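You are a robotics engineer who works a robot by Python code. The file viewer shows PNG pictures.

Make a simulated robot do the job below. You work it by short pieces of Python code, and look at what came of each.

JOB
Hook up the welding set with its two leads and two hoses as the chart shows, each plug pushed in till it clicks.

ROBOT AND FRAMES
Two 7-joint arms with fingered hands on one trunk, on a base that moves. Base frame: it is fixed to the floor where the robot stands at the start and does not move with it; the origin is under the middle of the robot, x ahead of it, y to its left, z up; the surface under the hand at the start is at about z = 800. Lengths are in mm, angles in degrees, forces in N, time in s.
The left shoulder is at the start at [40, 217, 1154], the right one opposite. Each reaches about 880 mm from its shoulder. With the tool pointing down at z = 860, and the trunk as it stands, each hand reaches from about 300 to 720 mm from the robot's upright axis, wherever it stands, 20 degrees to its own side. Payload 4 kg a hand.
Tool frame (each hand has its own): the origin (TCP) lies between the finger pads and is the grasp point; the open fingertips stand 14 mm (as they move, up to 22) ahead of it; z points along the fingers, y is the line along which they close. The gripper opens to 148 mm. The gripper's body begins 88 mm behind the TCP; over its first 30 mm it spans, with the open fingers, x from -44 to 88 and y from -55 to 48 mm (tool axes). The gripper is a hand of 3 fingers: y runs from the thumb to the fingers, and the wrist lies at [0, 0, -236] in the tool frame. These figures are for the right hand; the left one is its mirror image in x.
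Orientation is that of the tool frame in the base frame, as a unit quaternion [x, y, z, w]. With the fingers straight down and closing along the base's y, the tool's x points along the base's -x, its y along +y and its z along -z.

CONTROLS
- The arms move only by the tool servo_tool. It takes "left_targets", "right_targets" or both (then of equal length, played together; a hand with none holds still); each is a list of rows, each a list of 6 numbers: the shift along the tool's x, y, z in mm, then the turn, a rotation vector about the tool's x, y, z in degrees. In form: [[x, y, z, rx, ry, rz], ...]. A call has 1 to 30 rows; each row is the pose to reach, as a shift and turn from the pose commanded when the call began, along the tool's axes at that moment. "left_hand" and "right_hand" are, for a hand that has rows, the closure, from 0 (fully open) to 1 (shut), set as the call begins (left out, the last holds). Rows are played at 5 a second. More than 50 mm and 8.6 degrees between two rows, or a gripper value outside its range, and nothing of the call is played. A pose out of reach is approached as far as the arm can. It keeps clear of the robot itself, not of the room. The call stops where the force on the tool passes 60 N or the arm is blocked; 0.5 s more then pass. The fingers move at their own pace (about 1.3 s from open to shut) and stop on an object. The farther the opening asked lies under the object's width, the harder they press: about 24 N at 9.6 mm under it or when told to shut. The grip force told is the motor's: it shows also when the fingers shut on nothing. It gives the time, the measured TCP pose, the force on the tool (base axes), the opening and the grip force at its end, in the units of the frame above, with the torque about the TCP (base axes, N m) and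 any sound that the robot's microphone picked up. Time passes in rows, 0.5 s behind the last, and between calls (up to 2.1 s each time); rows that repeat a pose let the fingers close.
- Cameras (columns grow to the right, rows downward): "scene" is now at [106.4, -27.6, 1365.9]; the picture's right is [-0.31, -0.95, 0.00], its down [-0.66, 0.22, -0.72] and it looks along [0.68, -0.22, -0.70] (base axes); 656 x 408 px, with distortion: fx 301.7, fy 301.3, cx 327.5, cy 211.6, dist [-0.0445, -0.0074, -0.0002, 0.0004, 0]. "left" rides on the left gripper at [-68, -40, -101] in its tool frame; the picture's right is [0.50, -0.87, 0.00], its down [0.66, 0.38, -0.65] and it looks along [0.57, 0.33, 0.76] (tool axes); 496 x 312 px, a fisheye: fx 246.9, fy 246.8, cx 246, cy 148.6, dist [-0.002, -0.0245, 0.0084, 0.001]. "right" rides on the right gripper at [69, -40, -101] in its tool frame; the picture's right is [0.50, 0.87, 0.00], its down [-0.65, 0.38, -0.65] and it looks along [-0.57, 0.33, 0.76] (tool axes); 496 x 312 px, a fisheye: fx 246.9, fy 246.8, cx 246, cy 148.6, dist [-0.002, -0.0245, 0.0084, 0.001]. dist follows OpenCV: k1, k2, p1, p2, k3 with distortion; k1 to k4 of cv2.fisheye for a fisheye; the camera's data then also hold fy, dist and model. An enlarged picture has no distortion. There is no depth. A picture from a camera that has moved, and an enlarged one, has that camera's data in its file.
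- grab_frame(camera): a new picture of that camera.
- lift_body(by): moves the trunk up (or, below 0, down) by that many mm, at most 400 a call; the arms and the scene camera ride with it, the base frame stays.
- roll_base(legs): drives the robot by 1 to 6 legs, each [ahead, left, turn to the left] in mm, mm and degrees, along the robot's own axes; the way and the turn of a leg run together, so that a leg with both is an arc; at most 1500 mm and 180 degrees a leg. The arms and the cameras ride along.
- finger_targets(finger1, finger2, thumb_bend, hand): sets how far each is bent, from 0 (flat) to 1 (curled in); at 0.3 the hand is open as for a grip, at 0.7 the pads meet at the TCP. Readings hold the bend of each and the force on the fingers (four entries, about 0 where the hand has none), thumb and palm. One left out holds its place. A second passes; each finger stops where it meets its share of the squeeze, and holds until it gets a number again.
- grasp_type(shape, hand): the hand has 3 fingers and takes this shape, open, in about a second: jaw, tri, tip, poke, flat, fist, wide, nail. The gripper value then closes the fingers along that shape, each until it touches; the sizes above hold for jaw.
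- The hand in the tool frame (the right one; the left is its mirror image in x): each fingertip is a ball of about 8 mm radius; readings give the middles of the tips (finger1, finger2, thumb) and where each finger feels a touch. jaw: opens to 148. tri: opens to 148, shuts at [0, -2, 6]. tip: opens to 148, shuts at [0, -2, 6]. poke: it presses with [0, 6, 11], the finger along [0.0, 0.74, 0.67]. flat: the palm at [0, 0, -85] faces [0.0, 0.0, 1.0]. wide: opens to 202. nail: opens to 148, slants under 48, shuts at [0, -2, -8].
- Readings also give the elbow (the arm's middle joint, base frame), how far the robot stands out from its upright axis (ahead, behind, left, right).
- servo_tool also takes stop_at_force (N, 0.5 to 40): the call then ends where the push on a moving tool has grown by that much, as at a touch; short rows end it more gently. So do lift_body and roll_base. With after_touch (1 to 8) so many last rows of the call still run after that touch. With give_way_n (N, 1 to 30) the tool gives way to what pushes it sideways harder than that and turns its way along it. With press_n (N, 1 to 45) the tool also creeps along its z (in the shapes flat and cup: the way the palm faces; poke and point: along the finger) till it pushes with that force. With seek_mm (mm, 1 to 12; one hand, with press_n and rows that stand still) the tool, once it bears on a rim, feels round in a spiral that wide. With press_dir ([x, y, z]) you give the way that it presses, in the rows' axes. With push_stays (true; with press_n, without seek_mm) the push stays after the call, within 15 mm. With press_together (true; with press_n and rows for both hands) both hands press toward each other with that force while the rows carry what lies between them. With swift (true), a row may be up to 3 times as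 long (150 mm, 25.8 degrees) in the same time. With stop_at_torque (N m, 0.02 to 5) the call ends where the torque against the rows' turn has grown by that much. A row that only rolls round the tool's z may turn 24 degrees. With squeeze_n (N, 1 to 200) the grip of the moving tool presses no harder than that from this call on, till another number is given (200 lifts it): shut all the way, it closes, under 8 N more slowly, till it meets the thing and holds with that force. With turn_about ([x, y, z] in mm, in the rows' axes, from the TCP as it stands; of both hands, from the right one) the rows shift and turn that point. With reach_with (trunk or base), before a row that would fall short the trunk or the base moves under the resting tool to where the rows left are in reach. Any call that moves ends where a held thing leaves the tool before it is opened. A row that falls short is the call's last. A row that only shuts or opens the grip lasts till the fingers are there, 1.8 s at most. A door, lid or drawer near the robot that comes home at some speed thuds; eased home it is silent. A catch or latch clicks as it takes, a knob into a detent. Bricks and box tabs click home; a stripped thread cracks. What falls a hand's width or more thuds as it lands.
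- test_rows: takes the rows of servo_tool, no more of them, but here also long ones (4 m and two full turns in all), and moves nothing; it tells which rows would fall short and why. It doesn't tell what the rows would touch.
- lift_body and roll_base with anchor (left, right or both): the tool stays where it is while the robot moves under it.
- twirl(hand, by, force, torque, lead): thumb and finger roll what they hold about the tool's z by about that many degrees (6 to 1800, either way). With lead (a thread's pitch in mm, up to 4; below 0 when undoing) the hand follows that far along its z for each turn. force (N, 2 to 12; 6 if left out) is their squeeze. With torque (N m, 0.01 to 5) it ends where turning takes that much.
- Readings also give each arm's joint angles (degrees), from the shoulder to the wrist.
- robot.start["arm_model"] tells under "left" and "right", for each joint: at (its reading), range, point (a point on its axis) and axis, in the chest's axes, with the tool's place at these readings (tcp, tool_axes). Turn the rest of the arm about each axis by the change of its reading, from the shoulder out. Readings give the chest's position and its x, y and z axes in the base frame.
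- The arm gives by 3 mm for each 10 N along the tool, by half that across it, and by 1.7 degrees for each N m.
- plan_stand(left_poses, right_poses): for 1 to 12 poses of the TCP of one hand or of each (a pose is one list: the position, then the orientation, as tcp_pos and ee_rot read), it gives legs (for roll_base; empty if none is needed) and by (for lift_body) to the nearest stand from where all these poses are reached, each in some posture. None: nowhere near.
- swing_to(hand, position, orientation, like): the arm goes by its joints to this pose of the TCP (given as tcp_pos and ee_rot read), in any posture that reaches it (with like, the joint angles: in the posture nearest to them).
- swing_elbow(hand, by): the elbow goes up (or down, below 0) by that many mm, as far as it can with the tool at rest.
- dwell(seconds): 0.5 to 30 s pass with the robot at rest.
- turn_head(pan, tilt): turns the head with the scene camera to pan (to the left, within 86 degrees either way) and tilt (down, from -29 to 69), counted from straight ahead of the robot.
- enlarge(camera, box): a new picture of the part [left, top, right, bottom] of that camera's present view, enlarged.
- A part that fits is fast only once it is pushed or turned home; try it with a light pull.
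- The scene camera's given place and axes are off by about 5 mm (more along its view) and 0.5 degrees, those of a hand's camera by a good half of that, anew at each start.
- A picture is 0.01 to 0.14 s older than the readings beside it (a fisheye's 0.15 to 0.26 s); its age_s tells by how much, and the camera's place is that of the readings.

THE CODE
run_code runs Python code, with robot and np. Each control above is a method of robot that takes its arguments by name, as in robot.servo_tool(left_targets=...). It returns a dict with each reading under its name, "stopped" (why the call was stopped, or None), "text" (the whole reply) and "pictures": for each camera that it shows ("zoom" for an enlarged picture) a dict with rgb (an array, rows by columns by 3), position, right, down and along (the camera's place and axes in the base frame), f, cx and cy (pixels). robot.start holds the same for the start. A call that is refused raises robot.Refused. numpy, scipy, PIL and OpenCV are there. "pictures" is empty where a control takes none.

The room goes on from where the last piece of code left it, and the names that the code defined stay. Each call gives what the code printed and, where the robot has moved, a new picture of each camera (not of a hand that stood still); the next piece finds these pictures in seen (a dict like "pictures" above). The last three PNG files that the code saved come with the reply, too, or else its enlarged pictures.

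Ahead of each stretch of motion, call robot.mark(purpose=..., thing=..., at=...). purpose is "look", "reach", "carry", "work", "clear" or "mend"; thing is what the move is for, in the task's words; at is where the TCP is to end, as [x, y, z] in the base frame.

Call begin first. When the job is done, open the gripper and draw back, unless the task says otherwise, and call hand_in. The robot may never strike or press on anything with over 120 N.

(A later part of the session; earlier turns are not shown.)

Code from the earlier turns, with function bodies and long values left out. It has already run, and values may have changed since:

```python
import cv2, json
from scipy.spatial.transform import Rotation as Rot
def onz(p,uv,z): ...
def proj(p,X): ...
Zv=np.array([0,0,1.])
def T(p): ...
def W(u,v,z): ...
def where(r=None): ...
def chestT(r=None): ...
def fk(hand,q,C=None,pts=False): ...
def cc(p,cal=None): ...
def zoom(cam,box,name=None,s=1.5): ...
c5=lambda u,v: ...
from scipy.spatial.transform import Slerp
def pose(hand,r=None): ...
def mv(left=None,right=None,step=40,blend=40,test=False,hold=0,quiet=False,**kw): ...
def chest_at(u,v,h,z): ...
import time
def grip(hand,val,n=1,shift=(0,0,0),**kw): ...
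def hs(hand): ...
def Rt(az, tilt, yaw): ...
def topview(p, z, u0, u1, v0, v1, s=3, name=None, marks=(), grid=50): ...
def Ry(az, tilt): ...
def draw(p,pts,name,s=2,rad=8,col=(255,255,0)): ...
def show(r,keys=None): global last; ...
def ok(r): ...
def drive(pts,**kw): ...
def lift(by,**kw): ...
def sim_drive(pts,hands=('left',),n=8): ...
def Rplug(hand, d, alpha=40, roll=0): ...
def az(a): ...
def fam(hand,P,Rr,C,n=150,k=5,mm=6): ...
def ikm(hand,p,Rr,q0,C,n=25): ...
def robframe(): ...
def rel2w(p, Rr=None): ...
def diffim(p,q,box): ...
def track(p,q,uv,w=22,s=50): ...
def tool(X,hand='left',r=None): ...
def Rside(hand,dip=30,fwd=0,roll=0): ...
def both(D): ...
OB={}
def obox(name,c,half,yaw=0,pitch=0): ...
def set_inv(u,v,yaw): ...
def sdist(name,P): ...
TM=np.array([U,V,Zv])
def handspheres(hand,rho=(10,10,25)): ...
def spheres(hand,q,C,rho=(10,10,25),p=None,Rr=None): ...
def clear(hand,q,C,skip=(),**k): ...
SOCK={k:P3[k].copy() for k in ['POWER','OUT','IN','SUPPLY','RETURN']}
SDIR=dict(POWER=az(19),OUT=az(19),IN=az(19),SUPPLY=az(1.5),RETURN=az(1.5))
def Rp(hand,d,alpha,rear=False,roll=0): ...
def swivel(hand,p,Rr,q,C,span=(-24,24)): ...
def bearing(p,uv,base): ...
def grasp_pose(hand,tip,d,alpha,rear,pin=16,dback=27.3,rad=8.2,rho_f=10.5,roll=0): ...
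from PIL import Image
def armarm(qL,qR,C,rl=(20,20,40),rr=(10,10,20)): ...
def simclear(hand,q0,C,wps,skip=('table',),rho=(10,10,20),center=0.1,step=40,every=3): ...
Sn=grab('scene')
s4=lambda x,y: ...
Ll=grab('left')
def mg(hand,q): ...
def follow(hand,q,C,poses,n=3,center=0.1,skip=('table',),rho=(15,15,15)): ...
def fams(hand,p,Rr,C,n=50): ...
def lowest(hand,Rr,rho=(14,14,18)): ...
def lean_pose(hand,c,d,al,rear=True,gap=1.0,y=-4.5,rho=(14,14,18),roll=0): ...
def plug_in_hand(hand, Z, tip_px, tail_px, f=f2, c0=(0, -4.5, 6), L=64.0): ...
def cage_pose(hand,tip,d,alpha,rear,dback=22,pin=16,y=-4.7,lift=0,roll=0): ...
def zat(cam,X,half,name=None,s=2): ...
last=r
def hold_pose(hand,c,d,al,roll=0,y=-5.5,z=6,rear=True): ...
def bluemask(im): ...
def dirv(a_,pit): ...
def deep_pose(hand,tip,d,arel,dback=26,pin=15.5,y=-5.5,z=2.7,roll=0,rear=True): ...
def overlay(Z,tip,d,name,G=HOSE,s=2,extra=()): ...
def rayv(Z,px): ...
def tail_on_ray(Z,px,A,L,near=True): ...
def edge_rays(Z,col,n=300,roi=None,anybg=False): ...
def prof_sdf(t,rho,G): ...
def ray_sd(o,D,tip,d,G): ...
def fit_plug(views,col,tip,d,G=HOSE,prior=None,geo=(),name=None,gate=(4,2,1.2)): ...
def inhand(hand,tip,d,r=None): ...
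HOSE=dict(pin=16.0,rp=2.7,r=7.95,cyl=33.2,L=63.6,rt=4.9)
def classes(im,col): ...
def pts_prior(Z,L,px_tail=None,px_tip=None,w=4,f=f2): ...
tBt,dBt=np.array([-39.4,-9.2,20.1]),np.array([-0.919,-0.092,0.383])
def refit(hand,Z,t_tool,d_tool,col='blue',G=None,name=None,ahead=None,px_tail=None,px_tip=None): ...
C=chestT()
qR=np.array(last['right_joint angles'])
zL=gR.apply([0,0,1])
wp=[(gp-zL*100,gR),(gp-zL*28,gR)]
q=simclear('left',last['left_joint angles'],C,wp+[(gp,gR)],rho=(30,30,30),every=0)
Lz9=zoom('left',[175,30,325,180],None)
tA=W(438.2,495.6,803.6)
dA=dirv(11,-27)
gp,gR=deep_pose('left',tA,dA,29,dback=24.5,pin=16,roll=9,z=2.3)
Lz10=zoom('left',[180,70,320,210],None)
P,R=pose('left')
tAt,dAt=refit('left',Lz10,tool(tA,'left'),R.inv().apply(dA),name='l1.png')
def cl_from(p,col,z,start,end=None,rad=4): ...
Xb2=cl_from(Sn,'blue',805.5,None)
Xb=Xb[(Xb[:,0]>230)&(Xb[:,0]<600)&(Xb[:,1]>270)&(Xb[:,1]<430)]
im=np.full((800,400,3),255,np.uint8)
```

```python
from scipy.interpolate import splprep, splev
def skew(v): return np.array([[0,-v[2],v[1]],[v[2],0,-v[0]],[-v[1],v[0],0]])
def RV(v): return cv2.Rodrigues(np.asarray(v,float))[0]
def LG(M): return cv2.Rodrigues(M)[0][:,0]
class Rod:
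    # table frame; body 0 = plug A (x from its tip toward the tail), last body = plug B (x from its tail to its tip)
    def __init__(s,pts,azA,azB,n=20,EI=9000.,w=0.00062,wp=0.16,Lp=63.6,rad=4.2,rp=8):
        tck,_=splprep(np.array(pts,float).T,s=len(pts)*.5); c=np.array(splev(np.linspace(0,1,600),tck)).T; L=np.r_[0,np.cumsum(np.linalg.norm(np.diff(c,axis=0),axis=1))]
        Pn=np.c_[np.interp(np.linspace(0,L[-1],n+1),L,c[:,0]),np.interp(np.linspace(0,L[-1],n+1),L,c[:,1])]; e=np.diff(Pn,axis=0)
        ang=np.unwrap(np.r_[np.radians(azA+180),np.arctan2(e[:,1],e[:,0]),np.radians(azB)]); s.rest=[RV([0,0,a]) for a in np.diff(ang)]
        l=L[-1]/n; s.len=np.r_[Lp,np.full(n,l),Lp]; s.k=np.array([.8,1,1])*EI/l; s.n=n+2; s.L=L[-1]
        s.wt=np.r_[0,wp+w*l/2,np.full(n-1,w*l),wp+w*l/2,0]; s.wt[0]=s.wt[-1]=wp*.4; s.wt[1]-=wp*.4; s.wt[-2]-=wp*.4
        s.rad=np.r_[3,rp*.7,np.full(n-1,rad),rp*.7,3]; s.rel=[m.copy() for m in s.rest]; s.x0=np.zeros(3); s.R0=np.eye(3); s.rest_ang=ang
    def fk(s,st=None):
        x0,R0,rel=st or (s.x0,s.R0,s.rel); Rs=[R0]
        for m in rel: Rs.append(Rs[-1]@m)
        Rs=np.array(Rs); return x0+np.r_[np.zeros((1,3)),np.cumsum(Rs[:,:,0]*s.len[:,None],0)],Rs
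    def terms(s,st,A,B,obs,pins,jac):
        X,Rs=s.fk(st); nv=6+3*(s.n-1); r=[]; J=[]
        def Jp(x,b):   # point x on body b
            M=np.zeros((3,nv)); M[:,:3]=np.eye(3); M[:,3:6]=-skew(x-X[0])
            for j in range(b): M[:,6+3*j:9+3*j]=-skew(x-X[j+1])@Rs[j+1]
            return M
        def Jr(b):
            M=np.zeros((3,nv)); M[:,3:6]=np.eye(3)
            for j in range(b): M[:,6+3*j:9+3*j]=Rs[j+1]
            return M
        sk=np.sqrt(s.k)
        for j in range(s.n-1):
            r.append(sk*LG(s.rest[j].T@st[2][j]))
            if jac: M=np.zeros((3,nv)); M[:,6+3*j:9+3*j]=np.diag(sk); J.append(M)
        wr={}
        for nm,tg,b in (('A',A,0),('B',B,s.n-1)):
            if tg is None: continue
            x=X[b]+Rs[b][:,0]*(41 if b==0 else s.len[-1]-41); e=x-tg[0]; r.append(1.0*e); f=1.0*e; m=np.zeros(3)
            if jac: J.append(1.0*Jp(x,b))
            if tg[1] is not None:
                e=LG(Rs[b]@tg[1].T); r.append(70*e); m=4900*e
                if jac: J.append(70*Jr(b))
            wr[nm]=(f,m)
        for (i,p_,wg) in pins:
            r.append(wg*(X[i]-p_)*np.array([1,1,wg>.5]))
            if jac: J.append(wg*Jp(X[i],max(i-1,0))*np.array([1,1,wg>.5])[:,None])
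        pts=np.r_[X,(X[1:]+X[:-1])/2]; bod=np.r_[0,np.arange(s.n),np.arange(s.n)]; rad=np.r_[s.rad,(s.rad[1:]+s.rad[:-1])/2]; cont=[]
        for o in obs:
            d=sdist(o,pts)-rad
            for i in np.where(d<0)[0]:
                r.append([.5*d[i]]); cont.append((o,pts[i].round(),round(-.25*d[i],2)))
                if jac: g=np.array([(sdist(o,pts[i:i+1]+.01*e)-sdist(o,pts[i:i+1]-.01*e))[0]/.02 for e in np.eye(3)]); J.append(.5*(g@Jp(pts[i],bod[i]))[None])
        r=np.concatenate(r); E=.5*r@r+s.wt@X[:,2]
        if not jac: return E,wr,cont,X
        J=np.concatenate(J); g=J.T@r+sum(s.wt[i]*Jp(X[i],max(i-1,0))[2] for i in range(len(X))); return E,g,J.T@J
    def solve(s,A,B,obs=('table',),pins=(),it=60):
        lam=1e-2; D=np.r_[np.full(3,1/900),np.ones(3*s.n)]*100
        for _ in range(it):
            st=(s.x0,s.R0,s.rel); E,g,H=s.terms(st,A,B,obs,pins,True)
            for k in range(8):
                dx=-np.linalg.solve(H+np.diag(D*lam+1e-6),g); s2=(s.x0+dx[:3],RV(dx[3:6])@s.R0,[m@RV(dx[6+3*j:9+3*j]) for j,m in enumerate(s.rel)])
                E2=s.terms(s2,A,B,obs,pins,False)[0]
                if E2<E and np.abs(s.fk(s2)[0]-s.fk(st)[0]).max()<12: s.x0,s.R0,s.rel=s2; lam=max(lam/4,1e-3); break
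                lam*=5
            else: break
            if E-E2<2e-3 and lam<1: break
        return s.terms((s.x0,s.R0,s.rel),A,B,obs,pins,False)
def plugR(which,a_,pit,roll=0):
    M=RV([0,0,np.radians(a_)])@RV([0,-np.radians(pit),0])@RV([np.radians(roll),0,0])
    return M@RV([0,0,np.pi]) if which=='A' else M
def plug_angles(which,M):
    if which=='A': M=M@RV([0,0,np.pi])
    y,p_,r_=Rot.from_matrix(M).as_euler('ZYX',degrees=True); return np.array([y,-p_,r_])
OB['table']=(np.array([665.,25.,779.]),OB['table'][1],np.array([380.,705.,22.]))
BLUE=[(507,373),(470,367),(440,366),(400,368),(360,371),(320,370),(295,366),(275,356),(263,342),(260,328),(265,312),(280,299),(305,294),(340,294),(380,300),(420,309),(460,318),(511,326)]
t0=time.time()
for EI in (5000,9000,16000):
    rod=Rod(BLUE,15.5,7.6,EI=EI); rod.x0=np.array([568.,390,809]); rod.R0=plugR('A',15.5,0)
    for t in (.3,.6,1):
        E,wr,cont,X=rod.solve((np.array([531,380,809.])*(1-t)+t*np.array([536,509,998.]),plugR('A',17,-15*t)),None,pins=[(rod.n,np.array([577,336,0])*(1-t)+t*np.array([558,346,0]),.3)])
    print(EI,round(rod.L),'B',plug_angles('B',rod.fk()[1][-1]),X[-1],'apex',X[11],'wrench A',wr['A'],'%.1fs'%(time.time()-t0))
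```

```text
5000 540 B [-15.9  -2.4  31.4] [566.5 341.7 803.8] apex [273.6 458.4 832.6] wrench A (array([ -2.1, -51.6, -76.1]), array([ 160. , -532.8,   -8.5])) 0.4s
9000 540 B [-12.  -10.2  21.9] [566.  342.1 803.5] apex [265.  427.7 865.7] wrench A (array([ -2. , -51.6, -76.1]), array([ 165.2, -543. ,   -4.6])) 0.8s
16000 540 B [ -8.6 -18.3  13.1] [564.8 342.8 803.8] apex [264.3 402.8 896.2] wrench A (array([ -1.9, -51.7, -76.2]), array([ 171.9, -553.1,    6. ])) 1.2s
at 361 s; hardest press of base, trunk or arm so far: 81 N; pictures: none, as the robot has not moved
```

```python
def rsolve(s,A,B,obs=('table',),pins=(),it=120):
    lam=.3; D=np.r_[np.full(3,1/900),np.ones(3*s.n)]*100
    for _ in range(it):
        st=(s.x0,s.R0,s.rel); E,g,H=s.terms(st,A,B,obs,pins,True); X0=s.fk(st)[0]; okk=False
        for k in range(7):
            dx=-np.linalg.solve(H+np.diag(D*lam+1e-6),g); mk=lambda dx:(s.x0+dx[:3],RV(dx[3:6])@s.R0,[m@RV(dx[6+3*j:9+3*j]) for j,m in enumerate(s.rel)])
            mx=np.abs(s.fk(mk(dx))[0]-X0).max(); dx*=min(1,8/max(mx,1e-9))
            for f in (1,.4):
                s2=mk(dx*f); E2=s.terms(s2,A,B,obs,pins,False)[0]
                if E2<E: okk=True; break
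            if okk: s.x0,s.R0,s.rel=s2; lam=max(lam/3,1e-2); break
            lam*=4
        if not okk or (E-E2<2e-3 and lam<1): break
    return s.terms((s.x0,s.R0,s.rel),A,B,obs,pins,False)
Rod.solve=rsolve
t0=time.time()
for EI in (5000,9000,16000):
    rod=Rod(BLUE,15.5,7.6,EI=EI); rod.x0=np.array([568.,390,809]); rod.R0=plugR('A',15.5,0)
    for t in (.3,.6,1):
        E,wr,cont,X=rod.solve((np.array([531,380,809.])*(1-t)+t*np.array([536,509,998.]),plugR('A',17,-15*t)),None,pins=[(rod.n,np.array([577,336,0])*(1-t)+t*np.array([558,346,0]),.3)])
    print(EI,round(rod.L),'B',plug_angles('B',rod.fk()[1][-1]),X[-1],'apex',X[11],'wrench A',wr['A'],'%.1fs'%(time.time()-t0))
    rod=Rod(BLUE,15.5,7.6,EI=EI); rod.x0=np.array([468.,420,809]); rod.R0=plugR('A',15.5,0)
    for t in (.3,.6,1):
        E,wr,cont,X=rod.solve(None,(np.array([435,360,809.])*(1-t)+t*np.array([409,356,1034.]),plugR('B',-23*t,-13.5*t,10*t)),pins=[(0,np.array([468,420,0])*(1-t)+t*np.array([438,495,0]),.3)])
    print(EI,round(rod.L),'A',plug_angles('A',rod.fk()[1][0]),X[0],'apex',X[11],'wrench B',wr['B'],'%.1fs'%(time.time()-t0))
```

```text
5000 540 B [-27.2 -14.7  36.2] [558.  346.2 803.5] apex [284.4 494.5 892.4] wrench A (array([-0. , -0. , -0.5]), array([ 13.9, -53.3,  -0.6])) 0.3s
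5000 540 A [ 19.7 -31.4 -17.5] [438.4 494.9 803.5] apex [158.4 439.3 949.2] wrench B (array([-0. ,  0. , -0.5]), array([-24.9, -43.5,   5.1])) 0.5s
9000 540 B [-21.  -25.6  22.3] [557.  347.  803.9] apex [276.2 451.2 928.1] wrench A (array([ 0.1, -0.1, -0.6]), array([ 23.5, -70.4,  13.1])) 0.7s
9000 540 A [ 13.9 -39.5  -7.2] [437.4 494.5 803.9] apex [169.  482.1 977.9] wrench B (array([ 0. ,  0. , -0.6]), array([-39.3, -57.5,  -5.7])) 0.9s
16000 540 B [-18.4 -22.3  10.1] [556.3 347.7 872.3] apex [268.1 441.5 983.7] wrench A (array([ 0.2, -0.2, -0.7]), array([ 27.9, -72.6,  21.1])) 1.2s
16000 540 A [ 11.5 -35.8   4.2] [437.4 494.1 868.9] apex [ 165.9  489.2 1036.1] wrench B (array([ 0.1,  0.1, -0.7]), array([-41.6, -55.6,  -5.5])) 1.4s
at 361 s; hardest press of base, trunk or arm so far: 81 N; pictures: none, as the robot has not moved
```

```python
import copy
rod=Rod(BLUE,15.5,7.6,EI=6000); rod.x0=np.array([468.,420,809]); rod.R0=plugR('A',15.5,0)
for t in (.3,.6,1):
    E,wr,cont,X=rod.solve(None,(np.array([435,360,809.])*(1-t)+t*np.array([409,356,1034.]),plugR('B',-23*t,-13.5*t,20*t)),pins=[(0,np.array([468,420,0])*(1-t)+t*np.array([438,495,0]),.3)])
rollA=plug_angles('A',rod.fk()[1][0])[2]; print(plug_angles('A',rod.fk()[1][0]))
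TMm=np.array(TM)
def make_hold(hand,which,t_tool,d_tool,roll):
    P,R=pose(hand); d=TMm@R.apply(d_tool); M=plugR(which,np.degrees(np.arctan2(d[1],d[0])),np.degrees(np.arcsin(d[2])),roll)
    return dict(hand=hand,which=which,tip=np.array(t_tool,float),M=R.as_matrix().T@TMm.T@M)
def plug_of(H,P,R):      # rod target from a hand pose
    M=TMm@R.as_matrix()@H['M']; d=M[:,0]*(-1 if H['which']=='A' else 1); return TMm@(P+R.apply(H['tip']))-d*41,M
def hand_of(H,tip,a_,pit,roll):   # hand pose for a pin tip (table frame) and plug angles
    R=Rot.from_matrix(TMm.T@plugR(H['which'],a_,pit,roll)@H['M'].T); return TMm.T@np.array(tip,float)-R.apply(H['tip']),R
tBt,dBt=refit('right',zoom('right',[170,70,310,210]),tBt,dBt)
HA=make_hold('left','A',tAt,dAt,rollA); HB=make_hold('right','B',tBt,dBt,20)
E,wr,cont,X=rod.solve(plug_of(HA,*pose('left')),plug_of(HB,*pose('right'))); print(wr)
rod_now=copy.deepcopy(rod)
def upright_roll(H,a_):
    return min(range(-90,91),key=lambda r_:abs(hand_of(H,[0,0,0],a_,0,r_)[1].apply([0,0,1])@az(a_+90)))
rA0,rB0=upright_roll(HA,19),upright_roll(HB,1.5); print('upright rolls',rA0,rB0)
def rod_path(rod,H1,H2,start,wps,n=4,obs=('table','inv','handle','torch','chartbase','chart','cooler','work'),show_=True):
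    prev=start
    for w in wps:
        mx=np.zeros(2)
        for t in np.arange(1,n+1)/n:
            tg=[]
            for H,a_,b_ in zip((H1,H2),prev,w):
                if b_ is None: tg.append(None); continue
                tg.append(plug_of(H,a_[0]*(1-t)+b_[0]*t,Slerp([0,1],Rot.concatenate([a_[1],b_[1]]))(t)))
            E,wr,cont,X=rod.solve(*tg,obs=obs); Rs=rod.fk()[1]
            mx=np.maximum(mx,[np.linalg.norm(wr[k][1]) if k in wr else 0 for k in 'AB'])
        if show_: print({k:((Rs[0 if k=='A' else -1].T@wr[k][1]).round().tolist(),round(float(np.linalg.norm(wr[k][0])),1)) for k in wr},'max',mx.round(),'umin',X[X[:,0].argmin()].round(),'zmin %.0f'%X[:,2].min(),sorted({c[0] for c in cont}))
        prev=w
    return X
IN_=T(SOCK['IN'])
for Bp in [((440,-330,1100),-15,10,30),((440,-330,1100),-25,25,40),((400,-320,1100),0,20,40),((470,-330,1090),0,10,20),((380,-260,1100),0,15,45)]:
    rod=copy.deepcopy(rod_now); sh=np.array([-60,-590,0])
    a0=(pose('left')[0]+TMm.T@sh,pose('left')[1]); b0=(pose('right')[0]+TMm.T@(sh+[0,0,0]),pose('right')[1]); rod.x0=rod.x0+sh
    print(Bp); X=rod_path(rod,HA,HB,(a0,b0),[(hand_of(HA,IN_,19,0,rA0),hand_of(HB,*Bp))],n=6,obs=('table',))
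```

```text
[ 16.9 -34.5  -7.6]
fit n [141] rms 0.27 tip [ 448.2  339.9 1025.5] az -22.5 pitch -13.9 {}
  in hand: tip [-39.5  -9.8  19.9] a_rel 23.4 yaw -4.2 axis at x=0 [ 0.  -6.9  2.8] tip ahead 43.1
{'A': (array([ 0. , -0.1,  0.3]), array([ 5.7, -5.6,  7.6])), 'B': (array([-0. ,  0.1, -0.6]), array([-30. , -46.9,  -3.3]))}
upright rolls 2 20
((440, -330, 1100), -15, 10, 30)
{'A': ([2.0, -29.0, 27.0], 0.2), 'B': ([-7.0, -66.0, 9.0], 0.7)} max [40. 67.] umin [ 203. -226.  916.] zmin 863 []
((440, -330, 1100), -25, 25, 40)
{'A': ([2.0, -21.0, 25.0], 0.2), 'B': ([-6.0, -36.0, 21.0], 0.6)} max [33. 54.] umin [ 208. -235.  896.] zmin 863 []
((400, -320, 1100), 0, 20, 40)
{'A': ([3.0, -19.0, 30.0], 0.3), 'B': ([-10.0, -75.0, 10.0], 0.7)} max [36. 76.] umin [ 202. -234.  876.] zmin 863 []
((470, -330, 1090), 0, 10, 20)
{'A': ([2.0, -28.0, 41.0], 0.3), 'B': ([-5.0, -70.0, -13.0], 0.8)} max [50. 71.] umin [ 220. -257.  912.] zmin 863 []
((380, -260, 1100), 0, 15, 45)
{'A': ([3.0, -18.0, 12.0], 0.3), 'B': ([-13.0, -73.0, 31.0], 0.7)} max [22. 80.] umin [ 186. -194.  874.] zmin 863 []
at 361 s; hardest press of base, trunk or arm so far: 81 N; pictures: 504_zoom.png
```

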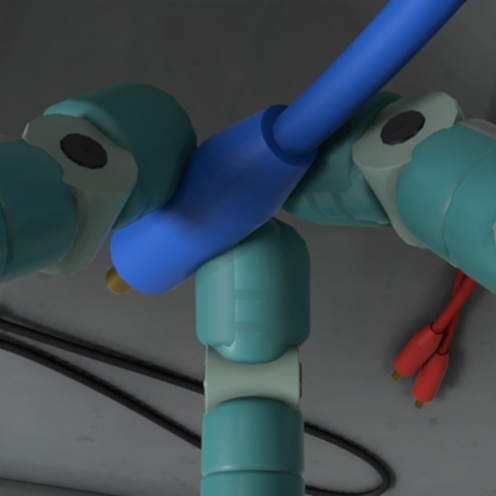

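```python
SU=T(SOCK['SUPPLY']); RE=T(SOCK['RETURN']); print(SU,RE,T(SDIR['SUPPLY']))
AIN=hand_of(HA,IN_+TMm@SDIR['IN']*16,19,0,rA0)
def rod_png(X_list,name='t.png'):
    im=np.full((760,1300,3),255,np.uint8)
    f1=lambda p:(int((150-p[1])*.85),int((900-p[0])*.9)); f2_=lambda p:(700+int((p[0]-100)*.8),int((1300-p[2])*1.2))
    for o in ('inv','cooler','torch','chartbase','work','table','handle'):
        c_,R_,h_=OB[o]; cs=np.array([c_+R_@(np.array(sg)*h_) if True else 0 for sg in [(a,b,c) for a in (-1,1) for b in (-1,1) for c in (-1,1)]])
        for f in (f1,f2_): cv2.polylines(im,[cv2.convexHull(np.array([f(p) for p in cs],np.int32))],True,(150,150,150),1)
    for i,X in enumerate(X_list):
        col=[(0,0,255),(0,160,0),(255,0,0),(200,0,200),(0,170,170),(0,0,0)][i%6]
        for f in (f1,f2_): cv2.polylines(im,[np.array([f(p) for p in X],np.int32)],False,col,2)
    Image.fromarray(im).save(name)
rod=copy.deepcopy(rod_now); sh=np.array([-60,-590,0]); rod.x0=rod.x0+sh
a0=(pose('left')[0]+TMm.T@sh,pose('left')[1]); b0=(pose('right')[0]+TMm.T@sh,pose('right')[1])
B1=hand_of(HB,(450,-310,1105),-18,10,30)
X1=rod_path(rod,HA,HB,(a0,b0),[(AIN,B1)],n=6,obs=('table',))
rod_in=copy.deepcopy(rod)
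Bw=[B1,hand_of(HB,(560,-310,1100),-22,8,30),hand_of(HB,(650,-320,1075),-22,8,25),hand_of(HB,(680,-335,980),-14,3,22),hand_of(HB,SU-[14,0,0],1.5,0,20),hand_of(HB,SU+[16,0,0],1.5,0,20)]
Xs=[X1]
for a_,b_ in zip(Bw[:-1],Bw[1:]): Xs.append(rod_path(rod,HA,HB,(AIN,a_),[(AIN,b_)],n=5))
rod_png(Xs)
for base in [(-80,-370,30,1260),(-90,-340,25,1260),(-80,-400,30,1300)]:
    C=chest_at(*base); print(base)
    qA,m=ikm('left',*AIN,[70,25,-85,90,60,-100,30],C); print('  L',qA.round(),m,T(fk('left',qA,C,True)[1][3]).round(),clear('left',qA,C,skip=('table','torch')))
    for x in follow('right',[85,50,-95,100,-140,80,140],C,Bw,n=3,rho=(10,10,18)): print('  R',x[0].round(),round(x[1]),round(x[2]),x[3],armarm(qA,x[0],C,rl=(10,10,18)))
```

```text
[ 719.3 -344.   864.2] [ 722.3 -453.6  862.9] [1. 0. 0.]
{'A': ([2.0, -30.0, 21.0], 0.2), 'B': ([-7.0, -64.0, 15.0], 0.7)} max [37. 66.] umin [ 213. -207.  921.] zmin 863 []
{'A': ([-1.0, -44.0, 38.0], 3.7), 'B': ([-6.0, -38.0, 31.0], 0.7)} max [58. 60.] umin [ 266. -233.  962.] zmin 862 ['torch']
{'A': ([-4.0, -53.0, 50.0], 3.5), 'B': ([-7.0, -20.0, 22.0], 0.8)} max [73. 47.] umin [ 324. -256.  997.] zmin 862 ['inv', 'torch']
{'A': ([-6.0, -38.0, 43.0], 3.3), 'B': ([-10.0, -11.0, -27.0], 0.9)} max [70. 31.] umin [ 339. -235.  984.] zmin 862 ['inv', 'torch']
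{'A': ([-3.0, -0.0, 37.0], 3.3), 'B': ([-20.0, -2.0, -95.0], 1.4)} max [53. 97.] umin [ 354. -216.  917.] zmin 862 ['inv', 'torch']
{'A': ([-5.0, -9.0, 52.0], 3.3), 'B': ([-24.0, 6.0, -84.0], 4.5)} max [54. 97.] umin [ 371. -203.  908.] zmin 862 ['cooler', 'inv', 'torch']
(-80, -370, 30, 1260)
  L [ 59.   8. -83.  81.  51. -84.   4.] 31 [ 111.   16. 1079.] [(11, 'chartbase', 'finger'), (16, 'chart', 'finger'), (103, 'inv', 'fore')]
  R [  97.   32.  -91.  132. -163.  141.  171.] 33 1 (27, 'inv', 'finger') (81, 'fore', 'finger')
  R [  95.   38.  -90.  111. -161.  125.  165.] 12 1 (30, 'inv', 'finger') (128, 'fore', 'cam')
  R [  93.   36.  -93.   90. -156.  112.  155.] 0 4 (28, 'inv', 'finger') (169, 'fore', 'cam')
  R [  85.   38.  -94.   81. -148.   95.  149.] 0 11 (-23, 'inv', 'cam') (192, 'finger', 'finger')
  R [  74.   38.  -95.   68. -140.   72.  136.] 0 18 (-13, 'inv', 'cam') (207, 'finger', 'finger')
  R [  74.   34.  -94.   57. -134.   69.  129.] 0 26 (0, 'cooler', 'finger') (223, 'finger', 'finger')
(-90, -340, 25, 1260)
  L [ 59.  10. -82.  83.  51. -88.  10.] 33 [ 127.   36. 1076.] [(11, 'chartbase', 'finger'), (16, 'chart', 'finger'), (103, 'inv', 'fore')]
  R [  97.   32.  -91.  131. -163.  137.  171.] 17 1 (29, 'inv', 'finger') (78, 'fore', 'finger')
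  R [  94.   36.  -90.  109. -160.  121.  163.] 0 1 (30, 'inv', 'finger') (128, 'fore', 'cam')
  R [  93.   33.  -93.   86. -154.  108.  153.] 0 6 (28, 'inv', 'finger') (169, 'fore', 'cam')
  R [  85.   34.  -95.   76. -146.   92.  146.] 0 13 (-23, 'inv', 'cam') (192, 'finger', 'finger')
  R [  74.   33.  -95.   62. -137.   70.  130.] 0 20 (-13, 'inv', 'cam') (207, 'finger', 'finger')
  R [  74.   28.  -93.   49. -131.   67.  121.] 0 29 (0, 'cooler', 'finger') (223, 'finger', 'finger')
(-80, -400, 30, 1300)
  L [ 57.  10. -84.  75.  47. -74.  -1.] 33 [  99.   -9. 1107.] [(11, 'chartbase', 'finger'), (16, 'chart', 'finger'), (103, 'inv', 'fore')]
  R [  92.   28.  -94.  127. -163.  138.  171.] 65 1 (22, 'inv', 'finger') (88, 'fore', 'finger')
  R [  91.   33.  -92.  107. -163.  121.  170.] 42 1 (23, 'inv', 'finger') (128, 'fore', 'cam')
  R [  89.   31.  -94.   84. -157.  108.  159.] 0 3 (28, 'inv', 'finger') (169, 'fore', 'cam')
  R [  81.   32.  -94.   74. -149.   91.  152.] 0 10 (-23, 'inv', 'cam') (192, 'finger', 'finger')
  R [  70.   31.  -94.   58. -139.   68.  136.] 0 17 (-13, 'inv', 'cam') (207, 'finger', 'finger')
  R [  70.   26.  -93.   45. -133.   64.  127.] 0 27 (0, 'cooler', 'finger') (223, 'finger', 'finger')
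at 361 s; hardest press of base, trunk or arm so far: 81 N; pictures: t.png
```

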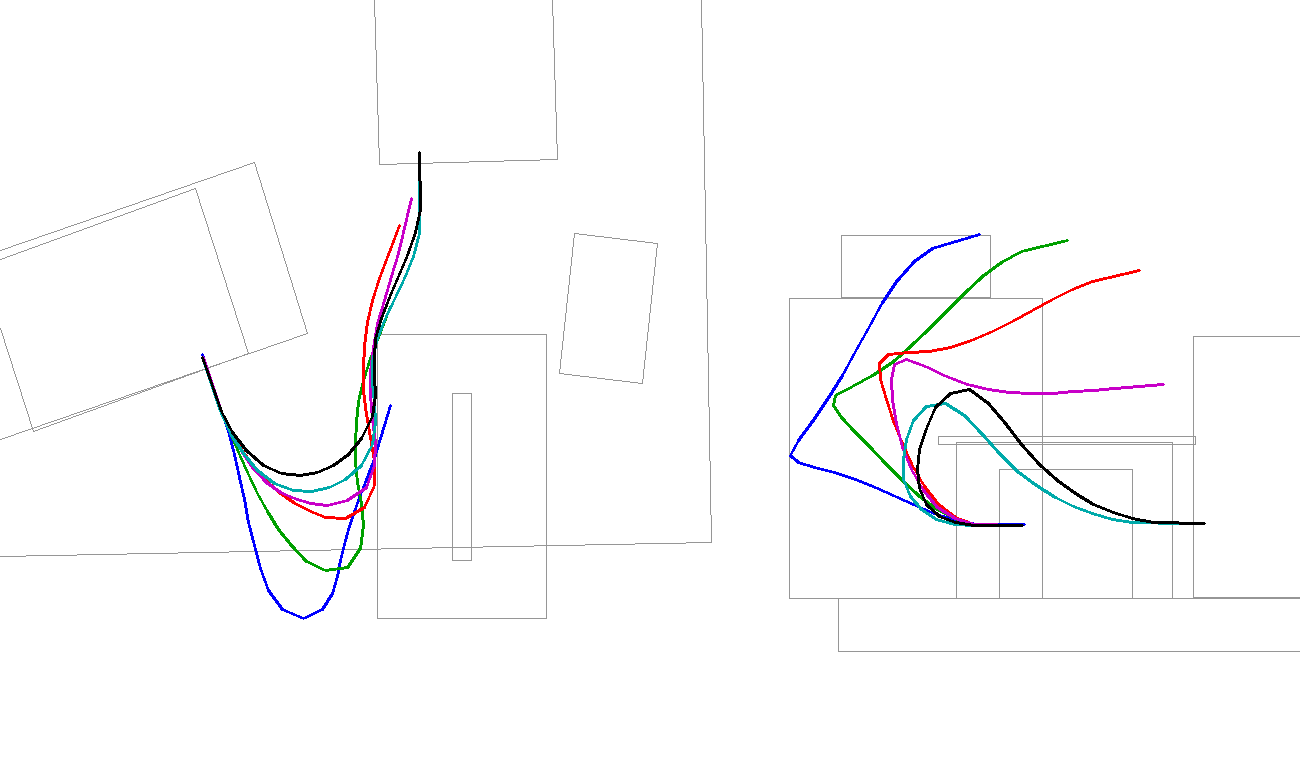

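```python
def at_stand(pose_,stand):   # a pose wanted at 'stand', expressed for where the base is now
    o,Rb=robframe(); Rs=Rot.from_euler('z',stand[2]-17.5,degrees=True); D=Rb*Rs.inv()
    return o+D.apply(pose_[0]-W(stand[0],stand[1],0)),D*pose_[1]
S1=(-85,-350,27)
Apre=hand_of(HA,IN_-TMm@SDIR['IN']*45+[0,0,6],19,0,rA0); Bpre=hand_of(HB,(440,-305,1112),-18,-3,27)
Ac,Bc=at_stand(Apre,S1),at_stand(Bpre,S1); print(T(Ac[0]),T(Bc[0]))
Pl,Rl=pose('left'); Pr,Rr=pose('right')
mid=lambda a,b,t,dz=0:(a[0]*(1-t)+b[0]*t+Zv*dz,Slerp([0,1],Rot.concatenate([a[1],b[1]]))(t))
wl=[mid((Pl,Rl),Ac,.15,25),mid((Pl,Rl),Ac,.55,18),Ac]; wr_=[mid((Pr,Rr),Bc,.15,10),mid((Pr,Rr),Bc,.55,10),Bc]
rod=copy.deepcopy(rod_now); rod_path(rod,HA,HB,((Pl,Rl),(Pr,Rr)),list(zip(wl,wr_)),obs=('table',))
C=chestT()
FL_=follow('left',last['left_joint angles'],C,[(Pl,Rl)]+wl); FR_=follow('right',last['right_joint angles'],C,[(Pr,Rr)]+wr_)
for a_,b_ in zip(FL_,FR_): print(a_[0].round(),round(a_[1]),round(a_[2]),a_[3],'|',b_[0].round(),round(b_[1]),round(b_[2]),b_[3],armarm(a_[0],b_[0],C,rl=(10,10,18)))
```

```text
[359.  424.6 868.5] [ 277.5  286.3 1117.5]
{'A': ([0.0, -8.0, 10.0], 0.1), 'B': ([-8.0, -52.0, 15.0], 0.6)} max [13. 56.] umin [151. 466. 986.] zmin 837 []
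{'A': ([0.0, -23.0, 14.0], 0.1), 'B': ([-8.0, -60.0, 20.0], 0.6)} max [27. 63.] umin [125. 458. 980.] zmin 856 []
{'A': ([-0.0, -44.0, 19.0], 0.2), 'B': ([-8.0, -68.0, 25.0], 0.8)} max [47. 73.] umin [102. 446. 971.] zmin 868 []
[ 82.  15. -94.  70. 111. -88.   6.] 0 38 (252, 'chartbase', 'body') | [ 101.   16.  -88.   74. -131.  119.  126.] 0 33 (124, 'chart', 'finger') (67, 'fore', 'finger')
[ 85.  16. -95.  79. 108. -88.  12.] 0 38 (240, 'chartbase', 'finger') | [ 103.   20.  -87.   82. -132.  121.  132.] 0 32 (127, 'chart', 'finger') (62, 'fore', 'finger')
[ 87.  16. -99.  95.  90. -86.  24.] 0 39 (220, 'chartbase', 'finger') | [ 107.   27.  -84.  100. -135.  128.  148.] 0 24 (140, 'chart', 'finger') (62, 'fore', 'finger')
[  87.   13. -104.  107.   72.  -93.   37.] 0 36 (201, 'chartbase', 'finger') | [ 110.   33.  -80.  116. -139.  138.  161.] 0 11 (159, 'chart', 'finger') (92, 'fore', 'finger')
at 361 s; hardest press of base, trunk or arm so far: 81 N; pictures: none, as the robot has not moved
```

```python
Bpre=hand_of(HB,(440,-305,1108),-13,-3,27); Bc=at_stand(Bpre,S1)
wr_=[mid((Pr,Rr),Bc,.15,10),mid((Pr,Rr),Bc,.55,10),Bc]
robot.mark(purpose='carry',thing='blue hose',at=list(Apre[0]))
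r=mv(left=wl,right=wr_,quiet=True,step=24); print(r['stopped']); hs('left'); hs('right'); print(last.get('left_touch'),last.get('right_touch'))
Lz11=zoom('left',[180,70,320,210],None); t1,d1=refit('left',Lz11,tAt,dAt,name='l1.png')
Rz11=zoom('right',[170,70,310,210],None); t2,d2=refit('right',Rz11,tBt,dBt,name='r1.png')
```

```text
left at [359.  424.4 866.1] err [ 0.  -0.2 -2.4] deg 0.3 elbow [ 214.3  714.4 1124.6] q [86.1, 13.4, -104.0, 108.5, 71.9, -94.1, 37.5]
right at [ 273.1  282.9 1112.8] err [-1.4 -0.9 -0.7] deg 0.1 elbow [ 149.9   43.5 1274.9] q [111.2, 34.5, -80.7, 119.1, -135.5, 134.3, 160.9]
None
   left w 15.0 F 15.7 bend [0.71, 0.7, 0.66] ff [10.7, 12.3, 0.1, 0.1, 16.5, 0.1] tips [[-6.2, 6.0, 1.9], [6.8, 8.6, 3.2], [0.1, -16.4, 5.8]] force [0.  0.3 0.3] tq [0.0, 0.02, 0.02]
   right w 20.4 F 15.2 bend [0.68, 0.69, 0.63] ff [10.6, 11.2, 0.0, 0.0, 19.6, 0.0] tips [[11.6, 4.6, 4.0], [-10.0, 6.4, 3.8], [-0.6, -18.7, 5.2]] force [ 0.   0.5 -1.3] tq [-0.05, -0.04, -0.04]
[[-4.0, 4.1, 2.2], [4.9, 4.8, 3.1], [0.1, -11.1, 5.1]] [[10.0, 1.7, 1.8], [-9.1, 1.5, 4.3], [-1.1, -13.5, 4.9]]
fit n [141] rms 0.42 tip [400.3 421.8 863.4] az -6.6 pitch -6.1 {}
  in hand: tip [31.6 -1.9 26.9] a_rel 42.8 yaw 0.5 axis at x=0 [ 0.  -2.2 -2.4] tip ahead 43.0
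fit n [152] rms 0.34 tip [ 304.   250.3 1108.6] az -38.7 pitch -3.4 {}
  in hand: tip [-40.1  -8.5  18.9] a_rel 24.0 yaw -3.2 axis at x=0 [ 0.  -6.2  1. ] tip ahead 43.9
at 364 s; hardest press of base, trunk or arm so far: 81 N; pictures: scene, right, left, l1.png, r1.png
```

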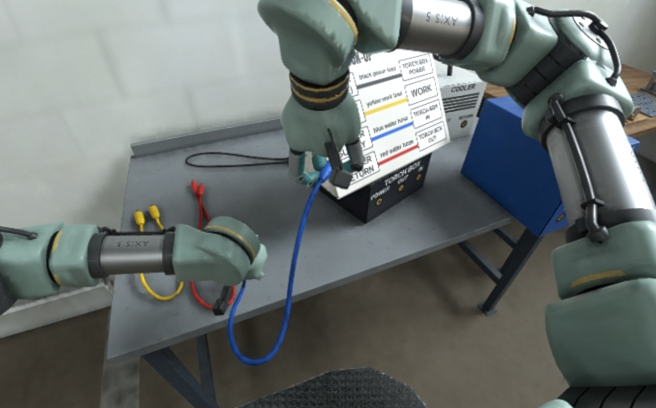

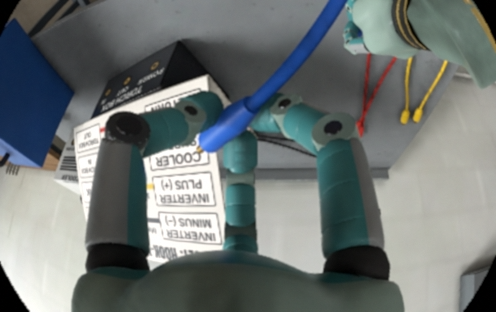

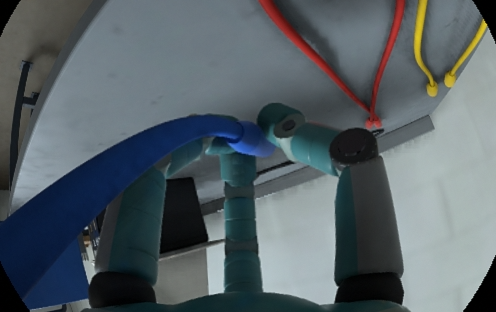

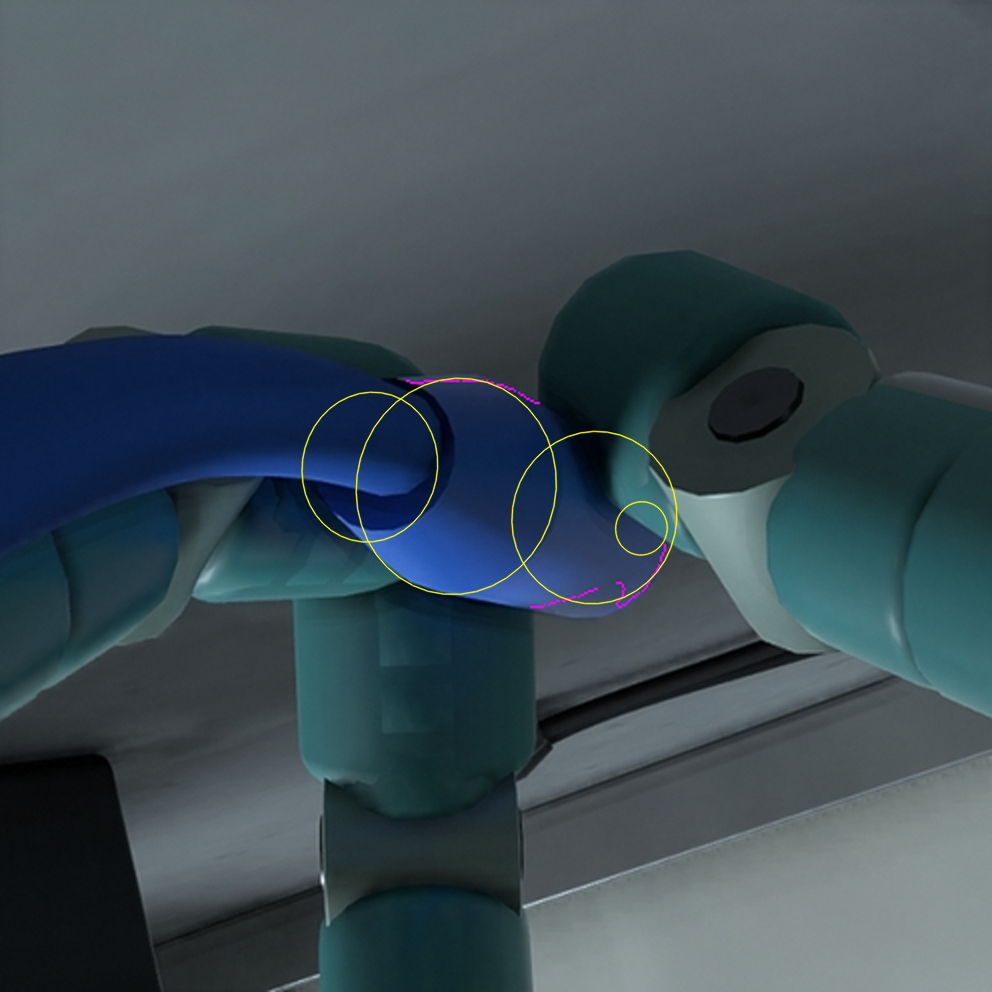

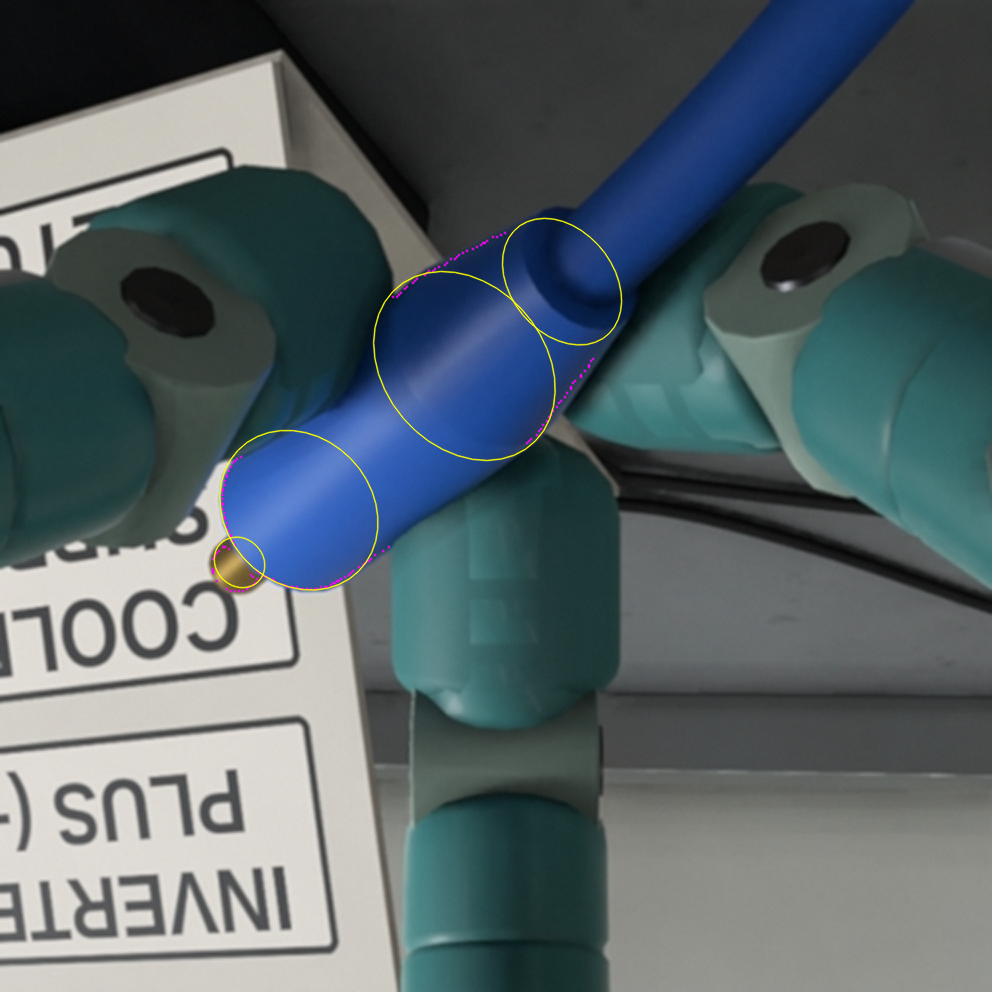

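```python
path=[(-238,250,8),(-232,-80,20),(-205,-350,27)]
sim_drive(path,hands=('left','right'),n=3)
drive(path); print(where()); hs('left'); hs('right')
r=robot.turn_head(pan=-5,tilt=45); last=r
```

```text
base [-205.  382.] 3 edge 487 {'left_tcp_pos': [339.0, 384.0], 'left_elbow': [181.0, 667.0], 'right_tcp_pos': [259.0, 239.0], 'right_elbow': [147.0, -6.0]}
base [-223.  316.] 5 edge 506 {'left_tcp_pos': [320.0, 343.0], 'left_elbow': [150.0, 619.0], 'right_tcp_pos': [247.0, 195.0], 'right_elbow': [146.0, -55.0]}
base [-238.  250.] 8 edge 522 {'left_tcp_pos': [304.0, 301.0], 'left_elbow': [121.0, 569.0], 'right_tcp_pos': [238.0, 150.0], 'right_elbow': [147.0, -104.0]}
base [-244.  140.] 12 edge 529 {'left_tcp_pos': [293.0, 229.0], 'left_elbow': [93.0, 484.0], 'right_tcp_pos': [238.0, 73.0], 'right_elbow': [166.0, -186.0]}
base [-242.   30.] 16 edge 529 {'left_tcp_pos': [288.0, 156.0], 'left_elbow': [70.0, 396.0], 'right_tcp_pos': [243.0, -3.0], 'right_elbow': [189.0, -267.0]}
base [-232.  -80.] 20 edge 521 {'left_tcp_pos': [287.0, 83.0], 'left_elbow': [53.0, 307.0], 'right_tcp_pos': [254.0, -79.0], 'right_elbow': [219.0, -346.0]}
base [-227. -170.] 22 edge 517 {'left_tcp_pos': [285.0, 13.0], 'left_elbow': [43.0, 228.0], 'right_tcp_pos': [259.0, -150.0], 'right_elbow': [235.0, -418.0]}
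base [-218. -260.] 25 edge 510 {'left_tcp_pos': [287.0, -56.0], 'left_elbow': [35.0, 149.0], 'right_tcp_pos': [267.0, -220.0], 'right_elbow': [253.0, -489.0]}
base [-205. -350.] 27 edge 499 {'left_tcp_pos': [290.0, -125.0], 'left_elbow': [31.0, 69.0], 'right_tcp_pos': [277.0, -290.0], 'right_elbow': [275.0, -559.0]}
t 369.5 stopped: None | base [-207. -367.] 26.8 | L [ 286.7 -138.2  867.4] F [-0.  1.  0.] | R [ 274.1 -302.6 1113.6] F [ 0.6 -0.9 -0.5]
(array([-207.2, -366.7]), 26.8)
   left w 14.1 F 11.8 bend [0.71, 0.7, 0.66] ff [6.8, 9.5, 0.0, 0.0, 12.9, 0.1] tips [[-6.5, 5.9, 3.3], [6.8, 8.6, 3.2], [0.1, -16.4, 5.8]] force [-0.  1.  0.] tq [0.02, 0.0, 0.03]
   right w 20.3 F 16.2 bend [0.69, 0.7, 0.63] ff [8.3, 10.5, 0.1, 0.0, 17.4, 0.1] tips [[10.2, 4.3, 4.5], [-9.6, 5.0, 3.2], [-0.6, -18.7, 5.2]] force [ 0.6 -0.9 -0.5] tq [-0.05, -0.07, -0.02]
at 371 s; hardest press of base, trunk or arm so far: 81 N; pictures: scene, right, left
```

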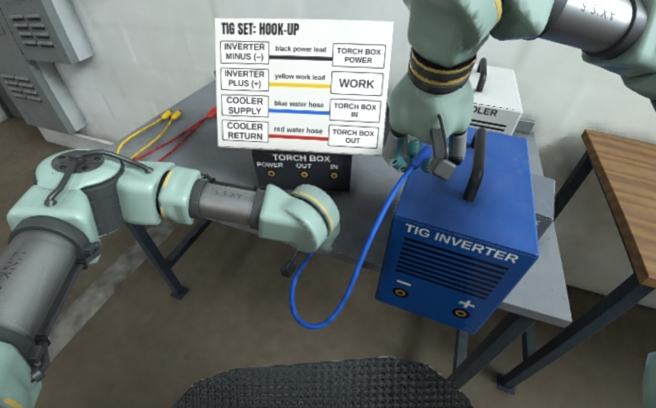

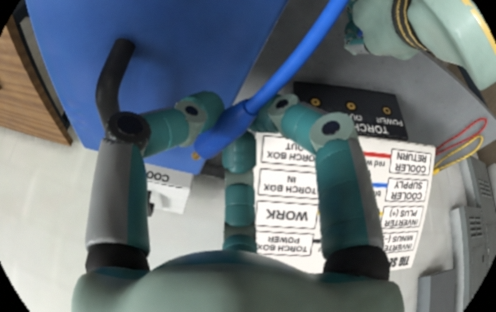

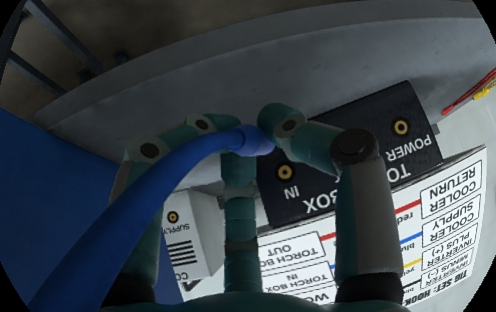

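```python
print(last.get('left_touch'),last.get('right_touch'))
Lz12=zoom('left',[205,100,305,200],'l1.png',s=2)
Rz12=zat('right',SOCK['IN'],16,'r1.png'); Sz12=zat('scene',SOCK['IN'],14,'s1.png',s=1.5)
for Z in (Lz12,Rz12,Sz12): print((proj(cc(Z),SOCK['IN'][None])+.5)*(1.5 if Z is Sz12 else 2)-.5)
```

```text
[[-3.4, 4.3, 2.3], [5.1, 4.6, 4.0], [1.3, -10.9, 5.1]] [[8.7, 0.5, 1.3], [-8.7, -0.3, 2.7], [-0.4, -14.4, 3.2]]
[[813.5 711.2]]
[[486.8 504.2]]
[[491.1 309.9]]
at 373 s; hardest press of base, trunk or arm so far: 81 N; pictures: l1.png, r1.png, s1.png
```

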